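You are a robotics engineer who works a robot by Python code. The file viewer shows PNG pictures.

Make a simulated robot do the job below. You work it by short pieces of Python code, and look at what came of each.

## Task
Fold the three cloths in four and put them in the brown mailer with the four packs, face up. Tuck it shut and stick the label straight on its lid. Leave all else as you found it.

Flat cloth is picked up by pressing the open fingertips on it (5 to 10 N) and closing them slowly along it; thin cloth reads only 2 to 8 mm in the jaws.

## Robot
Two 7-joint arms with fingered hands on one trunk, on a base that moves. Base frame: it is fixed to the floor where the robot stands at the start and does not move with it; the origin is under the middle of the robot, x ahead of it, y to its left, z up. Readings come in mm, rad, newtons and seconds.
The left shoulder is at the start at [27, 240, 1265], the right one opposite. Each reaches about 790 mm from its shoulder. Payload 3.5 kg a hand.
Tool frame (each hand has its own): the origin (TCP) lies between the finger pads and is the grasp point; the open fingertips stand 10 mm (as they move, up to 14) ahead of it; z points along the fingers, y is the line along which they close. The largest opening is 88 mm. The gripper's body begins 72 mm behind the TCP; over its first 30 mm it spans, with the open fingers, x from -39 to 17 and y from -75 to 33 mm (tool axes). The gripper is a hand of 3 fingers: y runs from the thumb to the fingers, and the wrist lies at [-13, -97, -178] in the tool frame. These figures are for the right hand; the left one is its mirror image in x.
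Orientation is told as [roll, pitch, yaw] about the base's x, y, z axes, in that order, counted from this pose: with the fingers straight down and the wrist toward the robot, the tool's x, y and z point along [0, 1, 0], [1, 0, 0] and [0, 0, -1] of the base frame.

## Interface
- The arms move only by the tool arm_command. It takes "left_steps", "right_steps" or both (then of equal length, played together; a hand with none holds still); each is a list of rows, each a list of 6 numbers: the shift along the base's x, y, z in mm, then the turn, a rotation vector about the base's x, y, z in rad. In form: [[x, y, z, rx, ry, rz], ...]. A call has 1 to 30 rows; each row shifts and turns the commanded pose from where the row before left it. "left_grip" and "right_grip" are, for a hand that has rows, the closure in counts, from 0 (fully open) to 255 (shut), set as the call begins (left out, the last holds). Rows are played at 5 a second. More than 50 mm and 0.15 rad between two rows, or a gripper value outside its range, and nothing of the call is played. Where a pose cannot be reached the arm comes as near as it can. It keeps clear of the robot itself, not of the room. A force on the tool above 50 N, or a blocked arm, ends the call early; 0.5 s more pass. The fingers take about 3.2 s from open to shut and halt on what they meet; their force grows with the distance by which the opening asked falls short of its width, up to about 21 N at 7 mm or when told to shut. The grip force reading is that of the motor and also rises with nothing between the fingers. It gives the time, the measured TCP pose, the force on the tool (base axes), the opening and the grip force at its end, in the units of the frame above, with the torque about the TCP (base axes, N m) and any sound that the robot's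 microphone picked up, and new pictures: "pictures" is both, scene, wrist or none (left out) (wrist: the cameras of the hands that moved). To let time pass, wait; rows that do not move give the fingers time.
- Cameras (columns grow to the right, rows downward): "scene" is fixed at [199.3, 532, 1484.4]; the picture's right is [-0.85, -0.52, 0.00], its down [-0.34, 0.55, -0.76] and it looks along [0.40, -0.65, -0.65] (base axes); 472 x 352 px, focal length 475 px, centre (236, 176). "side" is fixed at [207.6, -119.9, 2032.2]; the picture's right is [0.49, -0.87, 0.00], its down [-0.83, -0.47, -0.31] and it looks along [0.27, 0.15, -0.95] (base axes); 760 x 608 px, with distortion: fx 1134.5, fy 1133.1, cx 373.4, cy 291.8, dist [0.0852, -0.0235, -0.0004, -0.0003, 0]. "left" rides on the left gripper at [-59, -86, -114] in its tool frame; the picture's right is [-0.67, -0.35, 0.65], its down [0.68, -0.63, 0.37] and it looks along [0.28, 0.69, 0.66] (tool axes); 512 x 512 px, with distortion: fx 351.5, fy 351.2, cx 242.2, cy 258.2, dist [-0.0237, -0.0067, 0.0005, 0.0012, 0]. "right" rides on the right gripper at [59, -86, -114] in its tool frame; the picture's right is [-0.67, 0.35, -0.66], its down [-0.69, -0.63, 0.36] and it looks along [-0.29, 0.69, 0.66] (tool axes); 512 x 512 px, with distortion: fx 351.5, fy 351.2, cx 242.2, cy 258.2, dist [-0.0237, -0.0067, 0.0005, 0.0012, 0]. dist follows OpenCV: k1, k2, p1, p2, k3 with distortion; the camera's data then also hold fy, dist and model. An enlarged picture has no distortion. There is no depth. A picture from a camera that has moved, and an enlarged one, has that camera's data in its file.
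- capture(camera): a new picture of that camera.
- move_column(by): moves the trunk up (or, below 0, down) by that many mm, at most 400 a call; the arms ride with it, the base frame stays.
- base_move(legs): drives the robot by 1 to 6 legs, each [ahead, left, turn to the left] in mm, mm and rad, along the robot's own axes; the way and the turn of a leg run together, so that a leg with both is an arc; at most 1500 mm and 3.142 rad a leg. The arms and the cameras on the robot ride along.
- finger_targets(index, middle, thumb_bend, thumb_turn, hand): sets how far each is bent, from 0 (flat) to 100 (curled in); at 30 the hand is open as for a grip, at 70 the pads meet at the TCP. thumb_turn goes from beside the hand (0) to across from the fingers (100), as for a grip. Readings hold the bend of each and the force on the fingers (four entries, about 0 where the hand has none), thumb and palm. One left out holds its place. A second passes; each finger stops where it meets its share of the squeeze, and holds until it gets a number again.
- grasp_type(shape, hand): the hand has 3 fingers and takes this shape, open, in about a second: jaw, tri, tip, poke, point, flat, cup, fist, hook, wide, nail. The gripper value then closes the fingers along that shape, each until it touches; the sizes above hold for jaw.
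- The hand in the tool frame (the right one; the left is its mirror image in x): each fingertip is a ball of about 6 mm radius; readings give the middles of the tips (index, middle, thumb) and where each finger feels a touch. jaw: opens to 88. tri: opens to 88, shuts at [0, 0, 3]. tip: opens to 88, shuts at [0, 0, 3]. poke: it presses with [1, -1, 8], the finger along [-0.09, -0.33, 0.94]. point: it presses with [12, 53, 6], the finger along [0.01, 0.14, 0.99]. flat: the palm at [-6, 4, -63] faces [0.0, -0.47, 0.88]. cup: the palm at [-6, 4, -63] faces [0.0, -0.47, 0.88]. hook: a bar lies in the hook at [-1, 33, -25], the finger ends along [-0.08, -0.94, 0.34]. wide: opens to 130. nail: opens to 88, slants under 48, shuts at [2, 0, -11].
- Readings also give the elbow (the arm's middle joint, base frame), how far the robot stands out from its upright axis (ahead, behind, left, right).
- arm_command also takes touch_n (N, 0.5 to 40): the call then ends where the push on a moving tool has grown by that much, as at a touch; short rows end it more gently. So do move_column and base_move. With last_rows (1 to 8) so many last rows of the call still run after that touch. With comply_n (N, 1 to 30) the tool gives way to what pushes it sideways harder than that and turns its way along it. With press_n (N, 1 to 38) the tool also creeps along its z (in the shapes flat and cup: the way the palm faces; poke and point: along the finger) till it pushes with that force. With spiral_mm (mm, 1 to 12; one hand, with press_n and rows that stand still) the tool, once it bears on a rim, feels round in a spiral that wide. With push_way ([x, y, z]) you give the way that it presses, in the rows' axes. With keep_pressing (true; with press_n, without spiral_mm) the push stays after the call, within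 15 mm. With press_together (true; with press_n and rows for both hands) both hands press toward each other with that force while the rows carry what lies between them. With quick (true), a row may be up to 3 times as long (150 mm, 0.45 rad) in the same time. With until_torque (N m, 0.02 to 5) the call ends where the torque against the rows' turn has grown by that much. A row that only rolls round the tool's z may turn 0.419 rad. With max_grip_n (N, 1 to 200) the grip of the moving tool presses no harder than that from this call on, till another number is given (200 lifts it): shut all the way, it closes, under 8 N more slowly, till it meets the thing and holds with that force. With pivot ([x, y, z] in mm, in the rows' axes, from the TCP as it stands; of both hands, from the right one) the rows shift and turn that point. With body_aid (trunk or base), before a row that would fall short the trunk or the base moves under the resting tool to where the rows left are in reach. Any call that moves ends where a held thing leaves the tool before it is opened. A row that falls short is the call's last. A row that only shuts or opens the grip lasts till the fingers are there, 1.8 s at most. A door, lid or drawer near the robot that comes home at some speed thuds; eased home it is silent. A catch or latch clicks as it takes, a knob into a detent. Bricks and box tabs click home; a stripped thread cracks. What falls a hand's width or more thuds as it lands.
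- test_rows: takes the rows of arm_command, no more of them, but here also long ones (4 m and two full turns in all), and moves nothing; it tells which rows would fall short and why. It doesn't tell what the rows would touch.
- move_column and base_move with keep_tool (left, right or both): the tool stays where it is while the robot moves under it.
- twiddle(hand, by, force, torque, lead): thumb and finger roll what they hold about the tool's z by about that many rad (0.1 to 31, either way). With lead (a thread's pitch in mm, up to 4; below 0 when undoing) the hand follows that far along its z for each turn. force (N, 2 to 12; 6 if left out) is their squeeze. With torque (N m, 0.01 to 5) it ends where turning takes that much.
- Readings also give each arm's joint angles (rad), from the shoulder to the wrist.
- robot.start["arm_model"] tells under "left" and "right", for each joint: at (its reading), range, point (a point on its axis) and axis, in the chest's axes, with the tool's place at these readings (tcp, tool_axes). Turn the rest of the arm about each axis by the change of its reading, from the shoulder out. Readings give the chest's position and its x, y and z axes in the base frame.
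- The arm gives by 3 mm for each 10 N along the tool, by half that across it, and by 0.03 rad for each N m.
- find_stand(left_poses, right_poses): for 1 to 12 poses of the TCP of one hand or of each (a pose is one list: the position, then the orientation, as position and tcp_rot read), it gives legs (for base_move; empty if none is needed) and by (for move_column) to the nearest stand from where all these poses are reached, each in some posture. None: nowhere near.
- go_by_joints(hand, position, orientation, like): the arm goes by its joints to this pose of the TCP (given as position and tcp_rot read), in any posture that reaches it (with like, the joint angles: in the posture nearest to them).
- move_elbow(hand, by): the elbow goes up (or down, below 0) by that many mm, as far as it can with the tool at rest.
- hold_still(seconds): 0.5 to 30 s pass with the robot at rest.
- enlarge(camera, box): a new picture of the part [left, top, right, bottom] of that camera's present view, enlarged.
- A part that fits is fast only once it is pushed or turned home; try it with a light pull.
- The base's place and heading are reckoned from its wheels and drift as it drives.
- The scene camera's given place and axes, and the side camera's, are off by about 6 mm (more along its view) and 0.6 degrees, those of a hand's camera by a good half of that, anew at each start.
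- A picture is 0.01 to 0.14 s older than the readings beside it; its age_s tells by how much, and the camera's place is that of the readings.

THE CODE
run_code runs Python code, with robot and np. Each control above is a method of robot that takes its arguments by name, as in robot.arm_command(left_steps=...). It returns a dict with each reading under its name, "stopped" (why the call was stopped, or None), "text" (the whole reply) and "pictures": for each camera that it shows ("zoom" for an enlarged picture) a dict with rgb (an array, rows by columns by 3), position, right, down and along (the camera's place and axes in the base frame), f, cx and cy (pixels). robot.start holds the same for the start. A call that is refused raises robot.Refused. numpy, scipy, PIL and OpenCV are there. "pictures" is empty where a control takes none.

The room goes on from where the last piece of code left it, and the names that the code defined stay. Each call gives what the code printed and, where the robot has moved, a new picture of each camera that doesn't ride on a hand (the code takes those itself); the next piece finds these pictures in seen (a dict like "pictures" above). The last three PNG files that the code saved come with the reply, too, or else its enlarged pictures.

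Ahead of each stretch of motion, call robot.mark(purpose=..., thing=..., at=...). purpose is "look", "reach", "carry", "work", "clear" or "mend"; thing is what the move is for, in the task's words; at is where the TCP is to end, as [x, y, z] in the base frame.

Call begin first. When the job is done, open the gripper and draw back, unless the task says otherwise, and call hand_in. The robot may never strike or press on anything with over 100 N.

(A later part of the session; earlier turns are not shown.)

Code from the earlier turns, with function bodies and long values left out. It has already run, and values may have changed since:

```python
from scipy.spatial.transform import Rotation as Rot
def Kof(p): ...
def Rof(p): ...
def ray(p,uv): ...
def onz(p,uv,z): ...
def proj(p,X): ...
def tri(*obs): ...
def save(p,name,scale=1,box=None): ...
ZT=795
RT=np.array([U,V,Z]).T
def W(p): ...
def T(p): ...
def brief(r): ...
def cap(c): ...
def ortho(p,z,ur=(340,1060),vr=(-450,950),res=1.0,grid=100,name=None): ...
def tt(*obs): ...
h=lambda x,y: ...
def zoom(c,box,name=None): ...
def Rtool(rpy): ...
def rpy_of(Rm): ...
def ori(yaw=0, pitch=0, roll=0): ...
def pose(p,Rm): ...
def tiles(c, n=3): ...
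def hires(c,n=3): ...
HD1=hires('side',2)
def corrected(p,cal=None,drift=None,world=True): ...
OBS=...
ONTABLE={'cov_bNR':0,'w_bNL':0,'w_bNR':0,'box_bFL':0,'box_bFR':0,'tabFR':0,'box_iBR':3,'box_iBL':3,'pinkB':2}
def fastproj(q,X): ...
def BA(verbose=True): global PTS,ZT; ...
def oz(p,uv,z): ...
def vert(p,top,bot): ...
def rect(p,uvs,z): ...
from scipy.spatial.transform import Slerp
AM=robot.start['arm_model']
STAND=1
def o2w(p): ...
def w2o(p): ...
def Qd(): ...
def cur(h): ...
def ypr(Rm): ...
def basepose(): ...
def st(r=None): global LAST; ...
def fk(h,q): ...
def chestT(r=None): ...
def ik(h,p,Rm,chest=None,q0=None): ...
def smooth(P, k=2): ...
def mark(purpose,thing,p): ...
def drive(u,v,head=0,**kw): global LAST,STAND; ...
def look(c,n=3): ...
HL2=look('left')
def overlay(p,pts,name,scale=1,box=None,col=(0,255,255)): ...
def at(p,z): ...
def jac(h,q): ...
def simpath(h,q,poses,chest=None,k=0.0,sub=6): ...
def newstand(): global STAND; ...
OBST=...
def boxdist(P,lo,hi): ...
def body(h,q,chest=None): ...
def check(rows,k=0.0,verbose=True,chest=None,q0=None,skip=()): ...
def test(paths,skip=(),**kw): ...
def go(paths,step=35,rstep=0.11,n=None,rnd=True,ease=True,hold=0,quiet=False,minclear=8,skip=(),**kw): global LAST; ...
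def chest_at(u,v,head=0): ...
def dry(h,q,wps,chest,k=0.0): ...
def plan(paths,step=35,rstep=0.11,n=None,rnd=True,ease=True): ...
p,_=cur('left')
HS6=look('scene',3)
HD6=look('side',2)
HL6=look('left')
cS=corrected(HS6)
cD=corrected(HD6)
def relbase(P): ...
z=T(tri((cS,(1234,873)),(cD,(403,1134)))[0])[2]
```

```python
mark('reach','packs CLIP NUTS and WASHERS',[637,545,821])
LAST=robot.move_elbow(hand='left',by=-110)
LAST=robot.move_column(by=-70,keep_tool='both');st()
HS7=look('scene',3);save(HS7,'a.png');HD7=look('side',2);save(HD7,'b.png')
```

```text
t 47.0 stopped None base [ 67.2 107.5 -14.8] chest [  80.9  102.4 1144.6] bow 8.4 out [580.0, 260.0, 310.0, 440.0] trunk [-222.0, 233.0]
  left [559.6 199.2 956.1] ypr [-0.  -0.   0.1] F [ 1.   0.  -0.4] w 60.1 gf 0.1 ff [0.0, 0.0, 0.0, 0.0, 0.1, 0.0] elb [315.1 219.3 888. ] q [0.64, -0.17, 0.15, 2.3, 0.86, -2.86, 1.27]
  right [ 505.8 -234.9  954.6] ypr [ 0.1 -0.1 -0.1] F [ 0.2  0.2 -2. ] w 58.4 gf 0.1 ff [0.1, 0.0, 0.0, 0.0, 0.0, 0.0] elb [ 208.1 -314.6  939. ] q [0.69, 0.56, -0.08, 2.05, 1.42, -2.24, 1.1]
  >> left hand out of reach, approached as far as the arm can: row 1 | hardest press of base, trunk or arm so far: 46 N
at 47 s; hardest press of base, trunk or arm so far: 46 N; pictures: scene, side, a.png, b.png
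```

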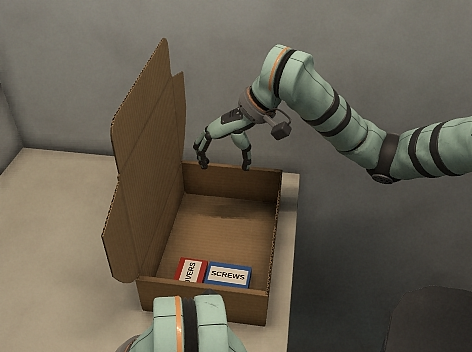

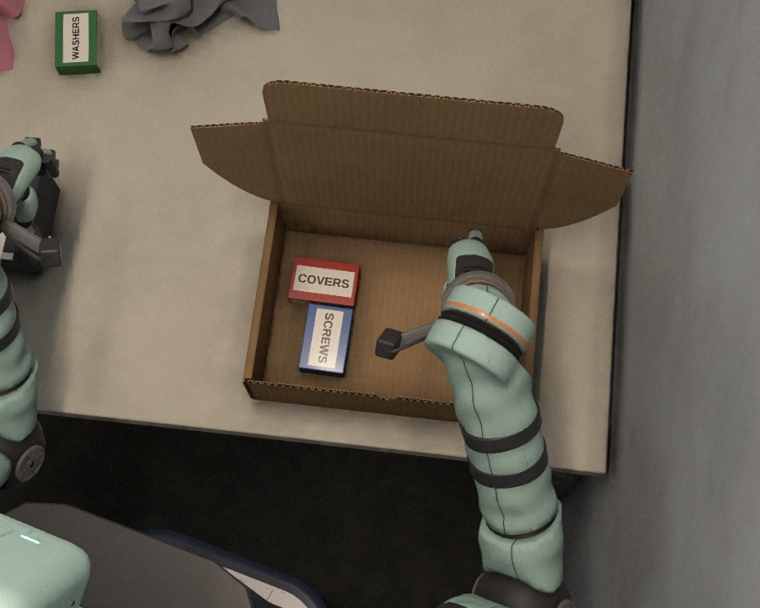

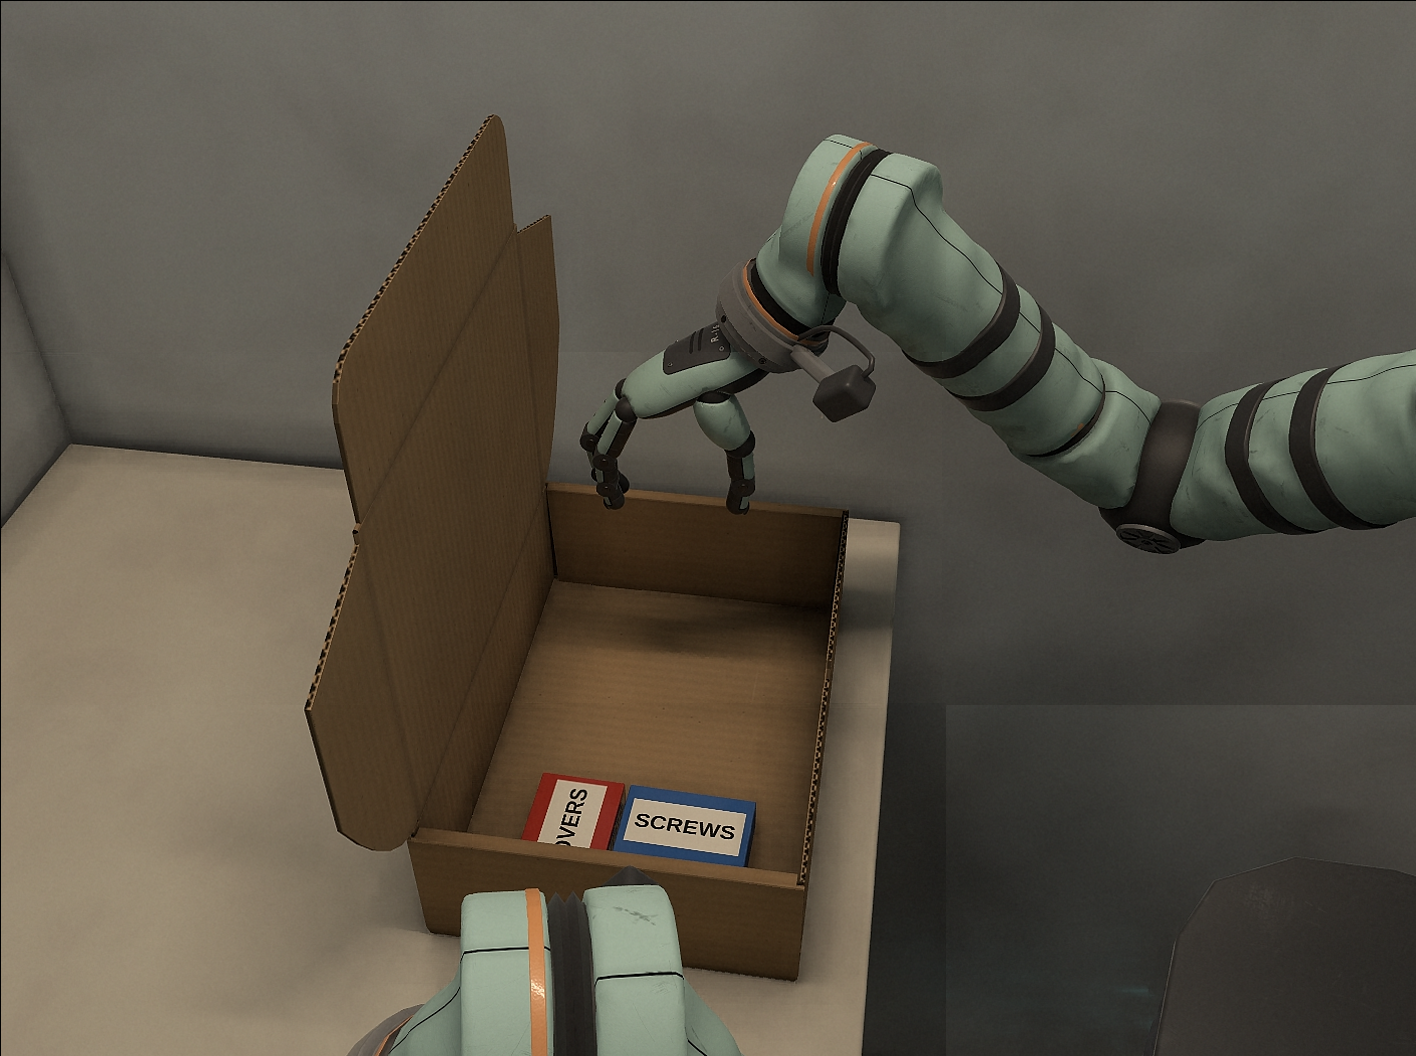

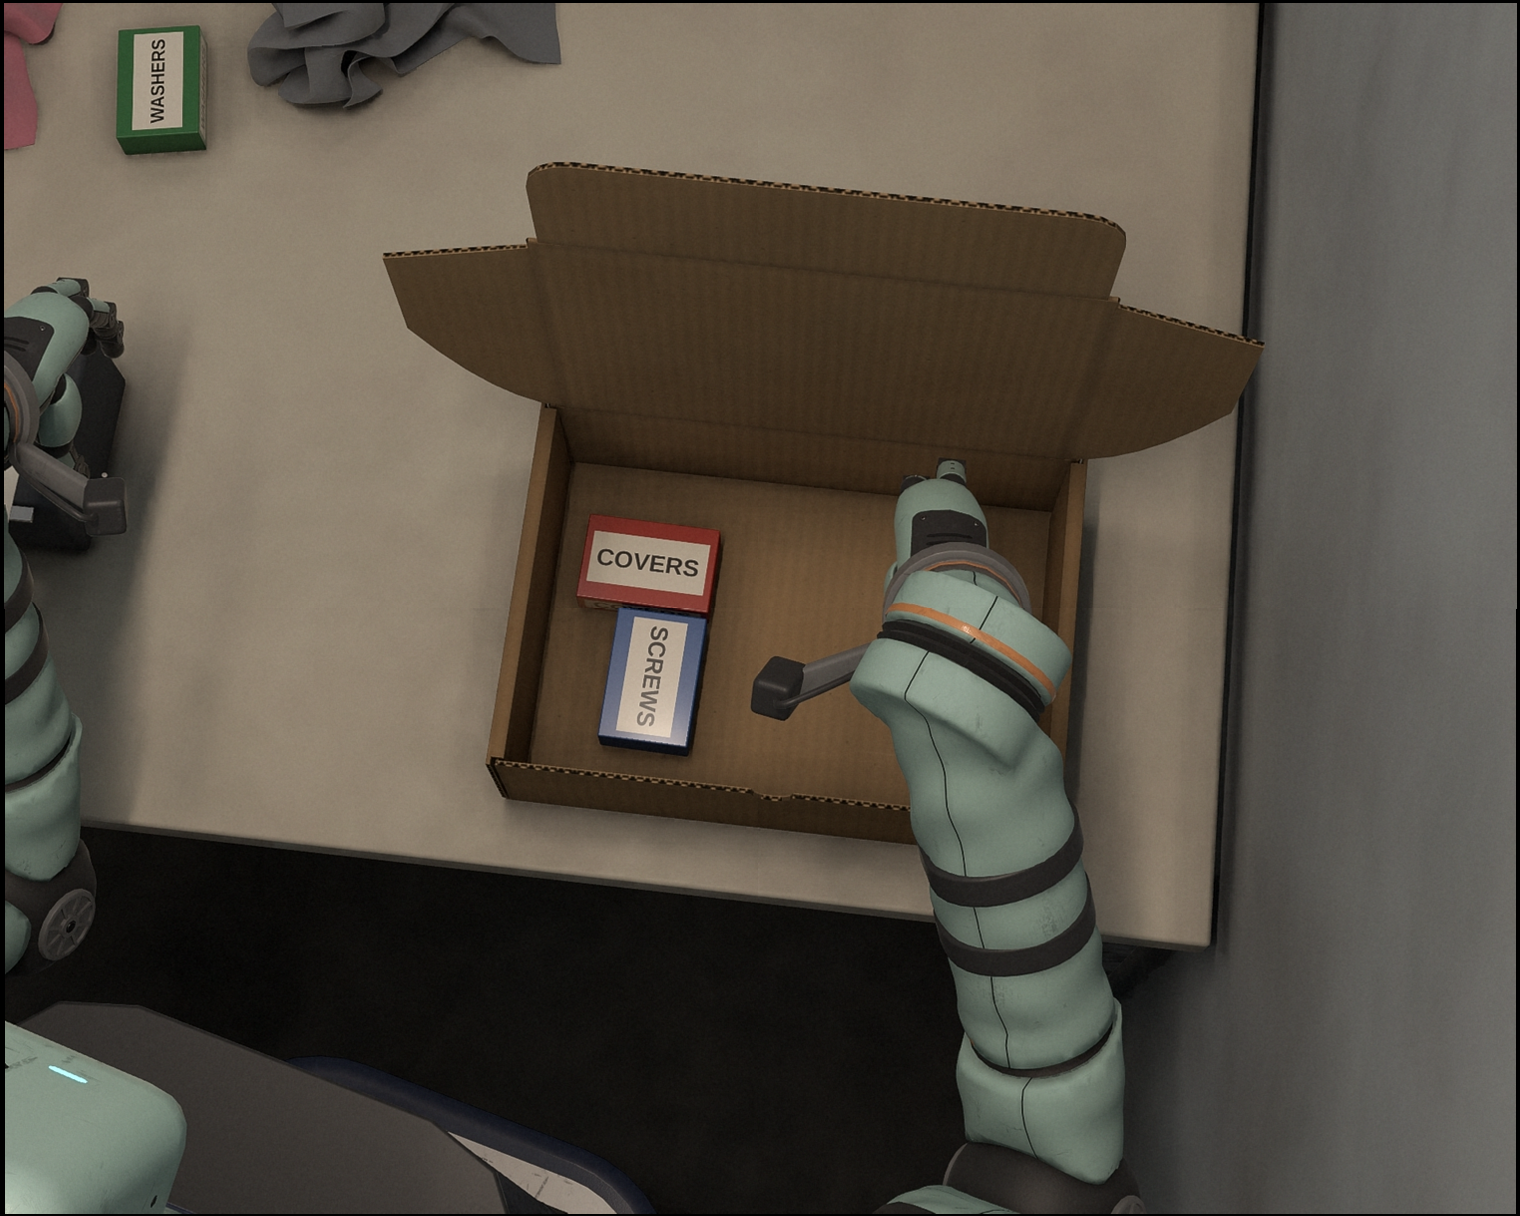

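```python
cS=corrected(HS7);cD=corrected(HD7)
for a,b in [((1176,940),(440,1122)),((1212,880),(505,1175))]:
    X,e=tri((cS,a),(cD,b));print(T(X),relbase(T(X)),e)
zt=ZT+21
CLP=rect(corrected(HL2),[(789,690),(902,713),(801,952),(695,901)],zt).mean(0)
WSH=rect(corrected(HD1),[(119,30),(199,26),(199,132),(117,136)],zt).mean(0)
print(ori(98.4,0,20)[:,2]@RT,ori(98.4,0,-20)[:,2]@RT)
for b in [(150,300,0),(150,330,8)]:
    print(b);ch=chest_at(*b)
    for roll in [-15,-25]:
        dry('right',LAST['right_joint angles'],[([650,150,950],ori(40)),(at(WSH,880),ori(98.4,0,roll)),(at(WSH,820),ori(98.4,0,roll))],ch)
    dry('left',LAST['left_joint angles'],[([640,520,920],ori(10)),(at(CLP,880),ori(29.5)),(at(CLP,820),ori(29.5))],ch)
```

```text
[224.4 -18.6 879.8] [184.2 -81.9 879.8] [0.5, 0.5]
[202.4 -54.7 882.4] [ 172.1 -122.4  882.4] [0.1, 0.1]
 c [638.  545.2 826.2] len [48.5 74.9 49.3 74.6] ang [-150.3  120.2   29.4  -60.5]
 c [826.5 245.1 826.2] len [49.1 73.7 49.5 73.6] ang [ -81.6 -170.2   98.3    9.5]
[-0.3 -0.  -0.9] [ 0.3  0.  -0.9]
(150, 300, 0)
  right {'wallR': (-52, 'fore'), 'box': (-17, 'upper'), 'lid': (-24, 'fore')} elbows [[410.0, -44.0, 935.0], [514.0, 142.0, 1209.0], [379.0, -124.0, 1297.0]] err 1161.5 lim {1: np.float64(0.03), 2: np.float64(0.03), 3: np.float64(0.03), 4: np.float64(0.03), 5: np.float64(0.03), 6: np.float64(0.03), 7: np.float64(0.03)}
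  right {'table': (59, 'upper'), 'box': (-21, 'upper'), 'lid': (-24, 'fore')} elbows [[410.0, -44.0, 935.0], [498.0, 76.0, 1025.0], [498.0, 87.0, 1026.0]] err 0.5 lim {}
  left {'table': (1, 'upper')} elbows [[361.0, 552.0, 878.0], [338.0, 558.0, 867.0], [310.0, 593.0, 861.0]] err 0.0 lim {6: np.float64(0.07)}
(150, 330, 8)
  right {'table': (51, 'upper'), 'box': (-26, 'upper'), 'lid': (-21, 'fore')} elbows [[412.0, -39.0, 930.0], [526.0, 102.0, 1014.0], [523.0, 108.0, 1008.0]] err 0.4 lim {}
  right {'table': (47, 'upper'), 'box': (-29, 'upper'), 'lid': (-15, 'fore')} elbows [[412.0, -39.0, 930.0], [503.0, 91.0, 976.0], [495.0, 96.0, 964.0]] err 0.1 lim {}
  left {'table': (16, 'upper')} elbows [[352.0, 585.0, 894.0], [333.0, 584.0, 882.0], [311.0, 614.0, 873.0]] err 0.0 lim {6: np.float64(0.09)}
at 47 s; hardest press of base, trunk or arm so far: 46 N; pictures: none, as the robot has not moved
```

```python
def simpath(h,q,poses,chest=None,k=0.0,sub=6):
    c,C=chest or chestT();q=np.array(q,float);rg=np.array(AM[h]['range']);mid=rg.mean(1);hw=(rg[:,1]-rg[:,0])/2;out=[]
    p0,R0_,_=fk(h,q)
    for p,Rm in poses:
        pt=C.T@(np.array(p)-c);Rt=C.T@RT.T@Rm
        sl=Slerp([0,1],Rot.from_matrix([R0_,Rt]))
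        for t in np.linspace(0,1,sub+1)[1:]:
            for it in range(8):
                a,B,J=jac(h,q);e=np.r_[(p0+(pt-p0)*t-a)/1000,(sl(t)*Rot.from_matrix(B).inv()).as_rotvec()]
                if it and np.linalg.norm(e[:3])<3e-4 and np.linalg.norm(e[3:])<2e-3: break
                for rep in range(2):
                    Jp=J.T@np.linalg.inv(J@J.T+2e-4*np.eye(6));dq=Jp@e
                    hit=((q+dq<rg[:,0]+.02)&(dq<0))|((q+dq>rg[:,1]-.02)&(dq>0))
                    if not hit.any(): break
                    J=J.copy();J[:,hit]=0
                dq*=min(1,0.25/max(1e-9,np.abs(dq).max()))
                q=np.clip(q+dq,rg[:,0],rg[:,1])
            out.append((q.copy(),fk(h,q)[2]@C.T+c,np.linalg.norm(e[:3])*1000))
        p0,R0_=pt,Rt
    return out
def swivel(h,q,chest,dz):
    c,C=chest;q=np.array(q,float);p,Rm,J_=fk(h,q);z0=(C@J_[3]+c)[2];P=C@p+c;Rw=RT@C@Rm
    for i in range(200):
        z=(C@fk(h,q)[2][3]+c)[2]
        if abs(z-z0-dz)<3: break
        n=np.linalg.svd(jac(h,q)[2])[2][-1];g=((C@fk(h,q+1e-3*n)[2][3]+c)[2]-z)/1e-3
        if abs(g)<8: break
        q=q+0.02*n*np.sign(g)*np.sign(z0+dz-z);q=simpath(h,q,[(P,Rw)],chest,sub=1)[-1][0]
    return q
def wherehand(h,q,chest):
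    c,C=chest;p,Rm,J=fk(h,q);print('   ',h,'tcp',C@p+c,'ypr',ypr(RT@C@Rm),'elbow',C@J[3]+c)
qR=dry('right',LAST['right_joint angles'],[([490,-90,950],ori(20))],chestT())
for b in [(155,330,0),(155,330,6)]:
    print(b);ch=chest_at(*b);wherehand('right',qR,ch);wherehand('left',LAST['left_joint angles'],ch)
    for roll in [-22]:
        dry('right',qR,[(at(WSH,900),ori(98.4,0,roll)),(at(WSH,820),ori(98.4,0,roll)),(at(WSH,900),ori(98.4,0,roll)),([620,200,950],ori(20,0,roll))],ch)
    dry('left',LAST['left_joint angles'],[(at(CLP,880),ori(29.5)),(at(CLP,820),ori(29.5))],ch)
```

```text
right {'wallR': (44, 'upper')} elbows [[244.0, -266.0, 928.0]] err 0.0 lim {}
(155, 330, 0)
    right tcp [614.2 246.7 950. ] ypr [34.8 -0.  -0. ] elbow [420.7  14.2 927.7]
    left tcp [606.4 543.7 958.5] ypr [14.8  0.1  0. ] elbow [368.  500.3 887.8]
  right {'table': (16, 'upper'), 'box': (-5, 'upper'), 'lid': (5, 'fore')} elbows [[507.0, 84.0, 1033.0], [504.0, 100.0, 1027.0], [507.0, 85.0, 1033.0], [383.0, 106.0, 888.0]] err 0.3 lim {}
  left {'table': (-1, 'upper')} elbows [[344.0, 576.0, 867.0], [319.0, 616.0, 861.0]] err 0.0 lim {6: np.float64(0.11)}
(155, 330, 6)
    right tcp [620.4 295.1 950. ] ypr [40.8 -0.  -0. ] elbow [452.3  43.7 927.7]
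    left tcp [581.6 589.7 958.5] ypr [20.8  0.1  0. ] elbow [349.  521.6 887.8]
  right {'table': (7, 'upper'), 'box': (-8, 'upper'), 'lid': (0, 'fore')} elbows [[515.0, 75.0, 1002.0], [505.0, 86.0, 983.0], [515.0, 76.0, 1001.0], [393.0, 114.0, 879.0]] err 0.3 lim {6: np.float64(0.03)}
  left {'table': (10, 'upper')} elbows [[338.0, 585.0, 877.0], [315.0, 619.0, 869.0]] err 0.3 lim {6: np.float64(0.12)}
at 47 s; hardest press of base, trunk or arm so far: 46 N; pictures: none, as the robot has not moved
```

```python
OBST.update(table=([371,-410,760],[1030,760,807]),box=([402,-317,800],[612,-17,888]),disp=([494,236,800],[636,360,883]))
OBST['lid']=([600,-335,880],[640,-15,1170]);OBST['wingL']=([600,-20,885],[622,42,1060]);OBST['wingR']=([595,-382,885],[620,-330,1060])
def body(h,q,chest=None):
    c,C=chest or chestT();p,Rm,J=fk(h,q);J=J@C.T+c;p=C@p+c;Rm=C@Rm;sg=1 if h=='right' else -1
    S=[(J[1]+(J[3]-J[1])*t,52,'upper') for t in (0,.25,.5,.75,1)]+[(J[3]+(J[5]-J[3])*t,48,'fore') for t in (.2,.4,.6,.8,1)]
    S+=[(J[6],40,'wrist'),(p+Rm@[sg*59,-86,-114]+Rm@[sg*4,-10,-10],24,'cam'),(p+Rm@[-sg*8,-40,-110],30,'palm'),(p+Rm@[0,5,-85],22,'palm')]
    return S
def drive2(pts,**kw):
    global STAND,LAST
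    bu,bv,bh=basepose();legs=[]
    for u,v,head in pts:
        dth=np.radians(head-bh);a=Rot.from_euler('z',-np.radians(bh)-dth/2).apply([u-bu,v-bv,0])/np.sinc(dth/2/np.pi)
        legs.append([float(a[0]),float(a[1]),float(dth)]);bu,bv,bh=u,v,head
    LAST=robot.base_move(legs=legs,**kw);newstand();st()
pth={'right':[([490,-90,960],ori(20))]}
go(pth,right_grip=45)
ch=chest_at(150,360,0);wherehand('right',LAST['right_joint angles'],ch)
dry('right',LAST['right_joint angles'],[(at(WSH,900),ori(98.4,0,-22)),(at(WSH,820),ori(98.4,0,-22)),(at(WSH,900),ori(98.4,0,-22)),([640,230,950],ori(30,0,-22))],ch)
dry('left',LAST['left_joint angles'],[(at(CLP,880),ori(29.5)),(at(CLP,820),ori(29.5))],ch)
drive2([(70,340,0),(150,360,0)])
HL8=look('left');HR8=look('right');overlay(HL8,PTS,'a.png');overlay(HR8,PTS,'b.png')
```

```text
t 48.5 stopped None base [ 67.2 107.5 -14.8] chest [  80.8  103.3 1144.6] bow 8.4 out [520.0, 260.0, 310.0, 390.0] trunk [-222.0, 233.0]
  left [559.4 199.9 955.6] ypr [-0.  -0.   0.1] F [ 1.   0.3 -0.9] w 60.1 gf 0.0 ff [0.0, 0.0, 0.0, 0.1, 0.0, 0.1] elb [315.5 220.2 887. ] q [0.64, -0.17, 0.15, 2.3, 0.86, -2.85, 1.27]
  right [489.7 -88.6 960. ] ypr [20.1  0.2  0. ] F [-0.1 -3.5 -1.7] w 71.6 gf 0.0 ff [0.0, 0.0, 0.0, 0.0, 0.0, 0.0] elb [ 248.7 -269.1  937. ] q [0.79, 0.41, -0.34, 2.15, 1.49, -2.29, 1.17]
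  >> right joints allow a turn about the tool's z of: [0.524, -2.094] | hardest press of base, trunk or arm so far: 46 N
    right tcp [606.8 277.8 961.9] ypr [34.9  0.3 -0. ] elbow [422.9  41.3 936.2]
  right {'table': (41, 'upper'), 'box': (31, 'upper'), 'wingL': (23, 'fore')} elbows [[503.0, 105.0, 1038.0], [504.0, 120.0, 1037.0], [503.0, 105.0, 1037.0], [395.0, 102.0, 900.0]] err 0.3 lim {}
  left {'table': (16, 'upper')} elbows [[346.0, 590.0, 870.0], [325.0, 630.0, 862.0]] err 0.0 lim {6: np.float64(0.11)}
t 51.5 stopped None base [146.9 359.    0.4] chest [ 164.3  357.5 1144.6] bow 8.4 out [520.0, 250.0, 310.0, 390.0] trunk [-222.0, 233.0]
  left [601.7 574.1 955.6] ypr [14.9 -0.1  0.1] F [-0.3  0.1 -0.1] w 60.1 gf 0.1 ff [0.0, 0.0, 0.0, 0.1, 0.1, 0.0] elb [360.5 530.1 888. ] q [0.64, -0.17, 0.15, 2.3, 0.86, -2.86, 1.27]
  right [608.5 277.2 960. ] ypr [35.   0.2  0.1] F [-0.2  0.3 -2.6] w 71.6 gf 0.1 ff [0.1, 0.0, 0.1, 0.0, 0.0, 0.0] elb [422.3  40.3 937. ] q [0.79, 0.41, -0.34, 2.15, 1.49, -2.29, 1.17]
  >> hardest press of base, trunk or arm so far: 46 N
at 52 s; hardest press of base, trunk or arm so far: 46 N; pictures: scene, side, a.png, b.png
```

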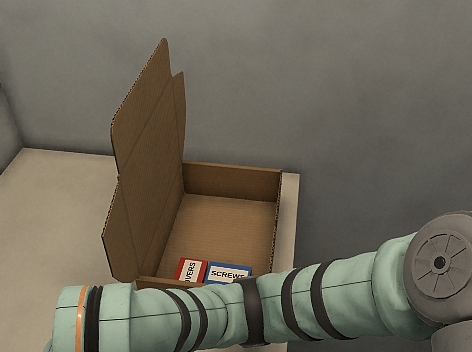

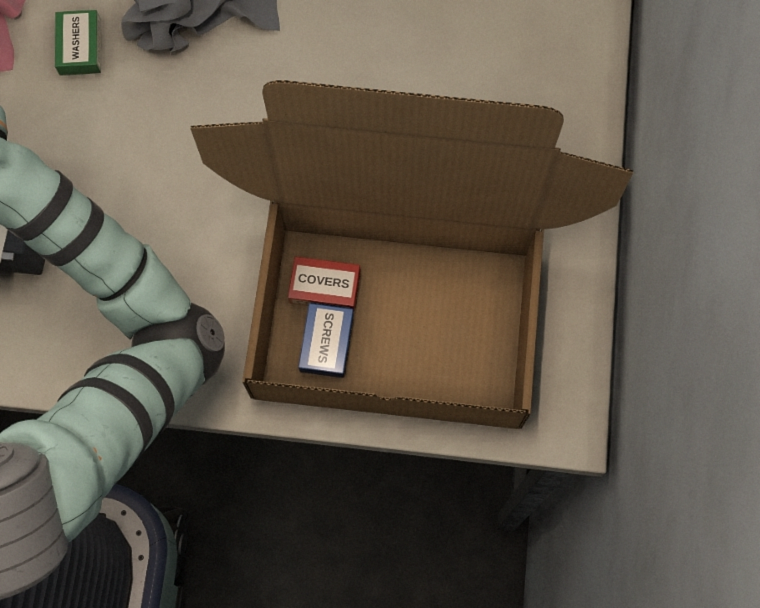

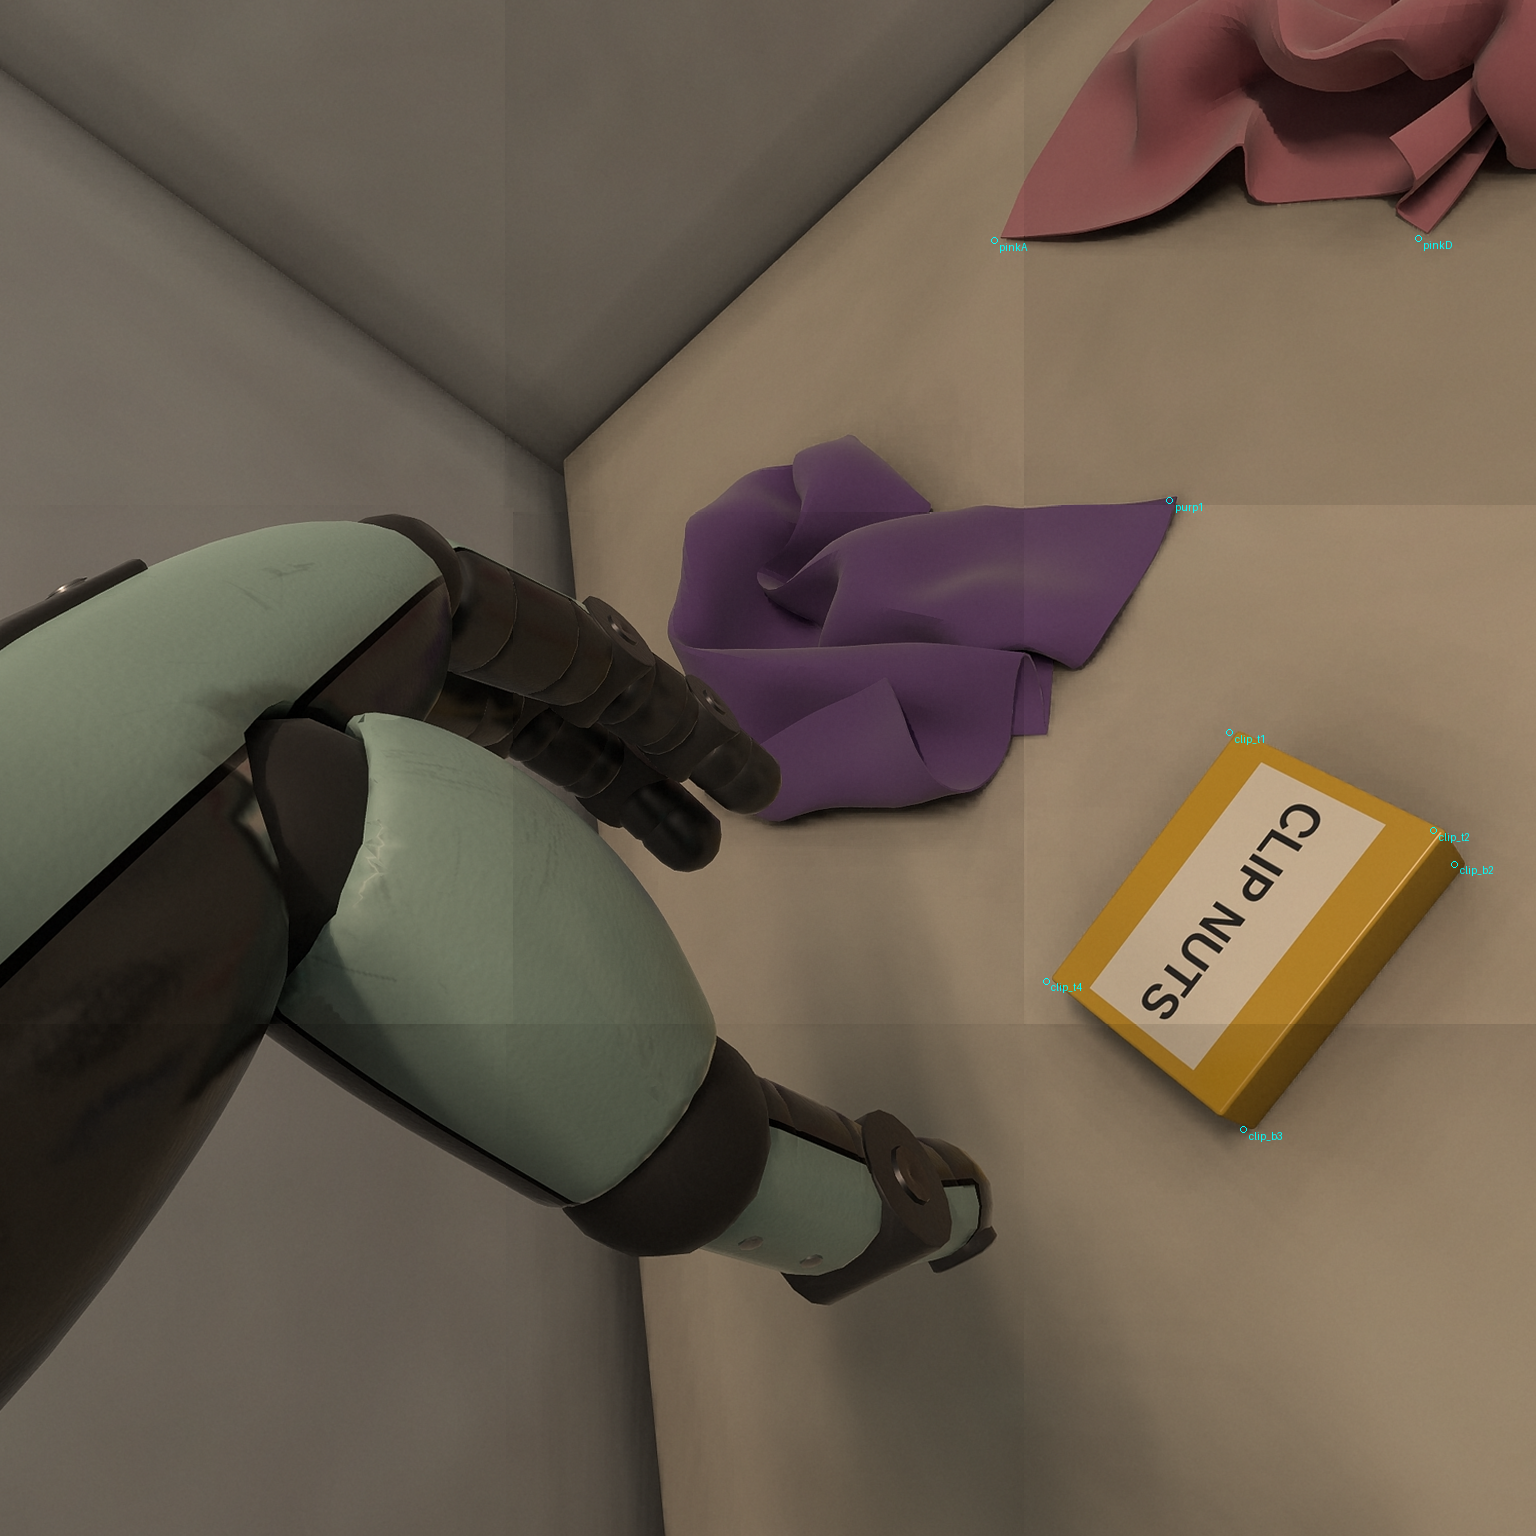

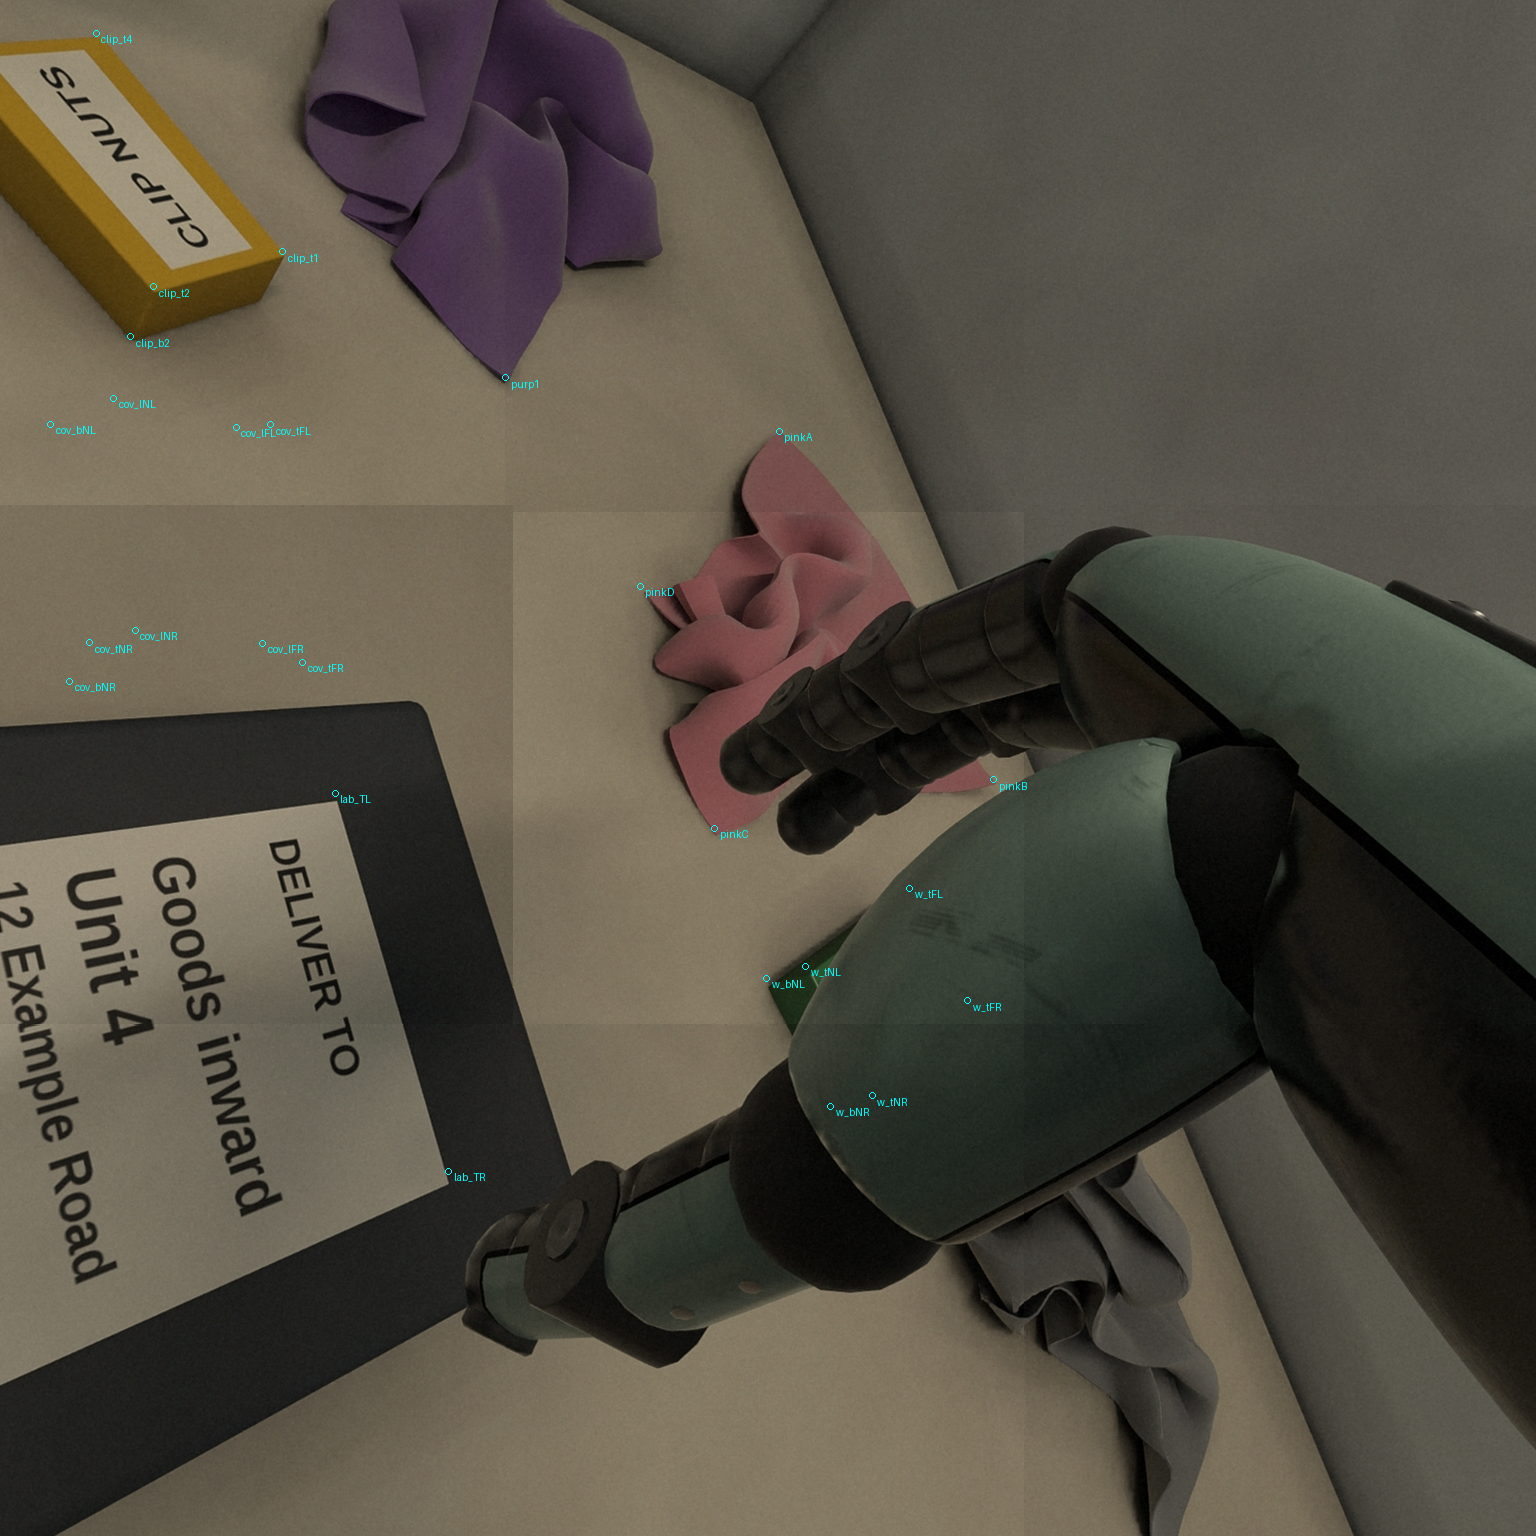

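```python
for n,uv in dict(pinkA=(1001,237),pinkD=(1428,233),purp1=(1177,497),clip_t1=(1237,730),clip_t2=(1444,829),clip_b2=(1466,865),clip_t4=(1052,979),clip_b3=(1252,1131)).items(): OBS[n].append((HL8,uv))
for n,uv in dict(pinkA=(780,433),purp1=(507,381),clip_t1=(284,254),clip_t4=(98,36),clip_b2=(132,339),lab_TL=(337,801),lab_TR=(449,1184),w_bNL=(767,984),pinkC=(716,832)).items(): OBS[n].append((HR8,uv))
OBS['purp2']=[(HL8,(886,678)),(HR8,(426,119))];OBS['purp3']=[(HL8,(1047,735)),(HR8,(341,211))];OBS['purp4']=[(HL8,(1083,669)),(HR8,(391,263))];OBS['purp5']=[(HL8,(850,435)),(HR8,(662,251))]
OBS['tabBL']=[(HL8,(564,460)),(HR8,(753,103))];ONTABLE['tabBL']=0
BA(False)
for n in ['pinkA','pinkB','pinkC','pinkD','purp1','purp2','purp3','purp4','purp5','tabBL']: print(n,T(PTS[n]))
CLP=(T(PTS['clip_t2'])+T(PTS['clip_t4']))/2;WSH=(T(PTS['w_tFL'])+T(PTS['w_tNR']))/2;print(CLP,WSH)
mark('reach','packs CLIP NUTS and WASHERS',at(CLP,820))
oW=ori(98.4,0,-22);pW=at(WSH,820)+[-3,0,0]
pth={'left':[(at(CLP,885),ori(29.5)),(at(CLP,820),None)],'right':[(pW+[-25,0,85],oW),(pW+[0,0,45],None),(pW,None)]}
test(pth,step=30)
```

```text
ZT 805.797872902542 +- 2.665394495895507 cost 71.65068910385291
left [-0.04, 0.31, 0.01] [-5.   0.5  4.3]
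right [0.26, 0.14, 0.01] [4.1 1.7 6.5]
side [-0.24, 0.37, -0.74] [-1.2  1.6 -3.9]
scene [-0.11, -0.12, -0.42] [-0.3 -0.6 -1.5]
drift 1 [ 4.3 -2.8] 0.32825658842670336
drift 2 [ 3.9 -0.7] 0.27415764983842006
drift 3 [ 5.6 -0.9] 0.21987556260737767
drift 4 [ 2.7 -2.6] -0.041618416793817226
drift 5 [ 3.1 -1.5] 0.0354618951688965
pinkA [932.7 509.  804.2]
pinkB [984.3 311.9 809.5]
pinkC [787.6 321.7 806.2]
pinkD [796.4 420.6 806.2]
purp1 [765.7 507.8 808.1]
purp2 [753.7 604.5 828. ]
purp3 [718.9 571.4 806.1]
purp4 [733.2 553.9 805.3]
purp5 [878.2 590.1 817.6]
tabBL [1044.4  753.7  806. ]
[637.5 544.9 826.8] [825.8 246.  826.2]
16 rows: every row is in reach
  chk left {'table': (16, 'upper')} elbow end [323.8 628.3 862.2] err 0.3 limits {6: np.float64(0.05)}
  chk right {'box': (24, 'upper'), 'wingL': (20, 'fore')} elbow end [ 498.4  115.4 1021.7] err 0.2 limits {}
at 52 s; hardest press of base, trunk or arm so far: 46 N; pictures: scene, side
```

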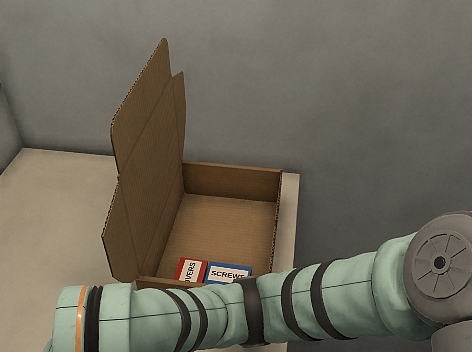

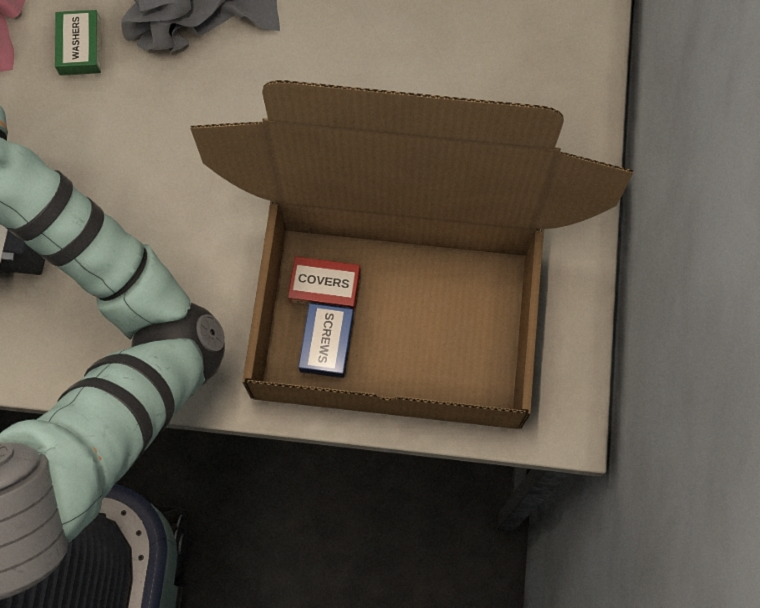

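```python
go({'left':[(at(CLP,890),ori(29.5))],'right':[(pW+[-45,0,85],ori(85,0,-22))]},step=30,left_grip=50,right_grip=62)
pth={'left':[(at(CLP,820),None)],'right':[(pW+[0,0,45],oW),(pW,None)]}
test(pth,step=25)
HR9=look('right');save(HR9,'a.png');HL9=look('left');save(HL9,'b.png')
```

```text
t 54.0 stopped None base [147.3 360.    0.5] chest [ 164.9  358.7 1145. ] bow 8.4 out [650.0, 250.0, 300.0, 360.0] trunk [-222.0, 233.0]
  left [637.7 544.3 890.5] ypr [29.4 -0.1  0.1] F [ 0.5  0.4 -0.2] w 71.9 gf 0.0 ff [0.0, 0.0, 0.1, 0.1, 0.1, 0.1] elb [352.7 597.3 875. ] q [0.56, 0.07, -0.18, 2.06, 0.69, -2.56, 1.67]
  right [777.4 246.7 905. ] ypr [ 84.8   0.3 -22.2] F [ 0.2 -0.5 -0.1] w 68.0 gf 0.0 ff [0.0, 0.1, 0.0, 0.0, 0.0, 0.0] elb [458.1  69.  968. ] q [0.95, 0.35, -0.16, 1.34, 1.44, -1.71, -0.64]
  >> left joints allow a turn about the tool's z of: [3.491, -0.524] | right joints allow a turn about the tool's z of: [1.745, -1.396] | hardest press of base, trunk or arm so far: 46 N
6 rows: every row is in reach
  chk left {'table': (17, 'upper')} elbow end [332.1 648.5 869. ] err 0.3 limits {}
  chk right {'wingL': (20, 'fore')} elbow end [ 498.9  113.7 1023.7] err 0.2 limits {}
at 54 s; hardest press of base, trunk or arm so far: 46 N; pictures: scene, side, a.png, b.png
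```

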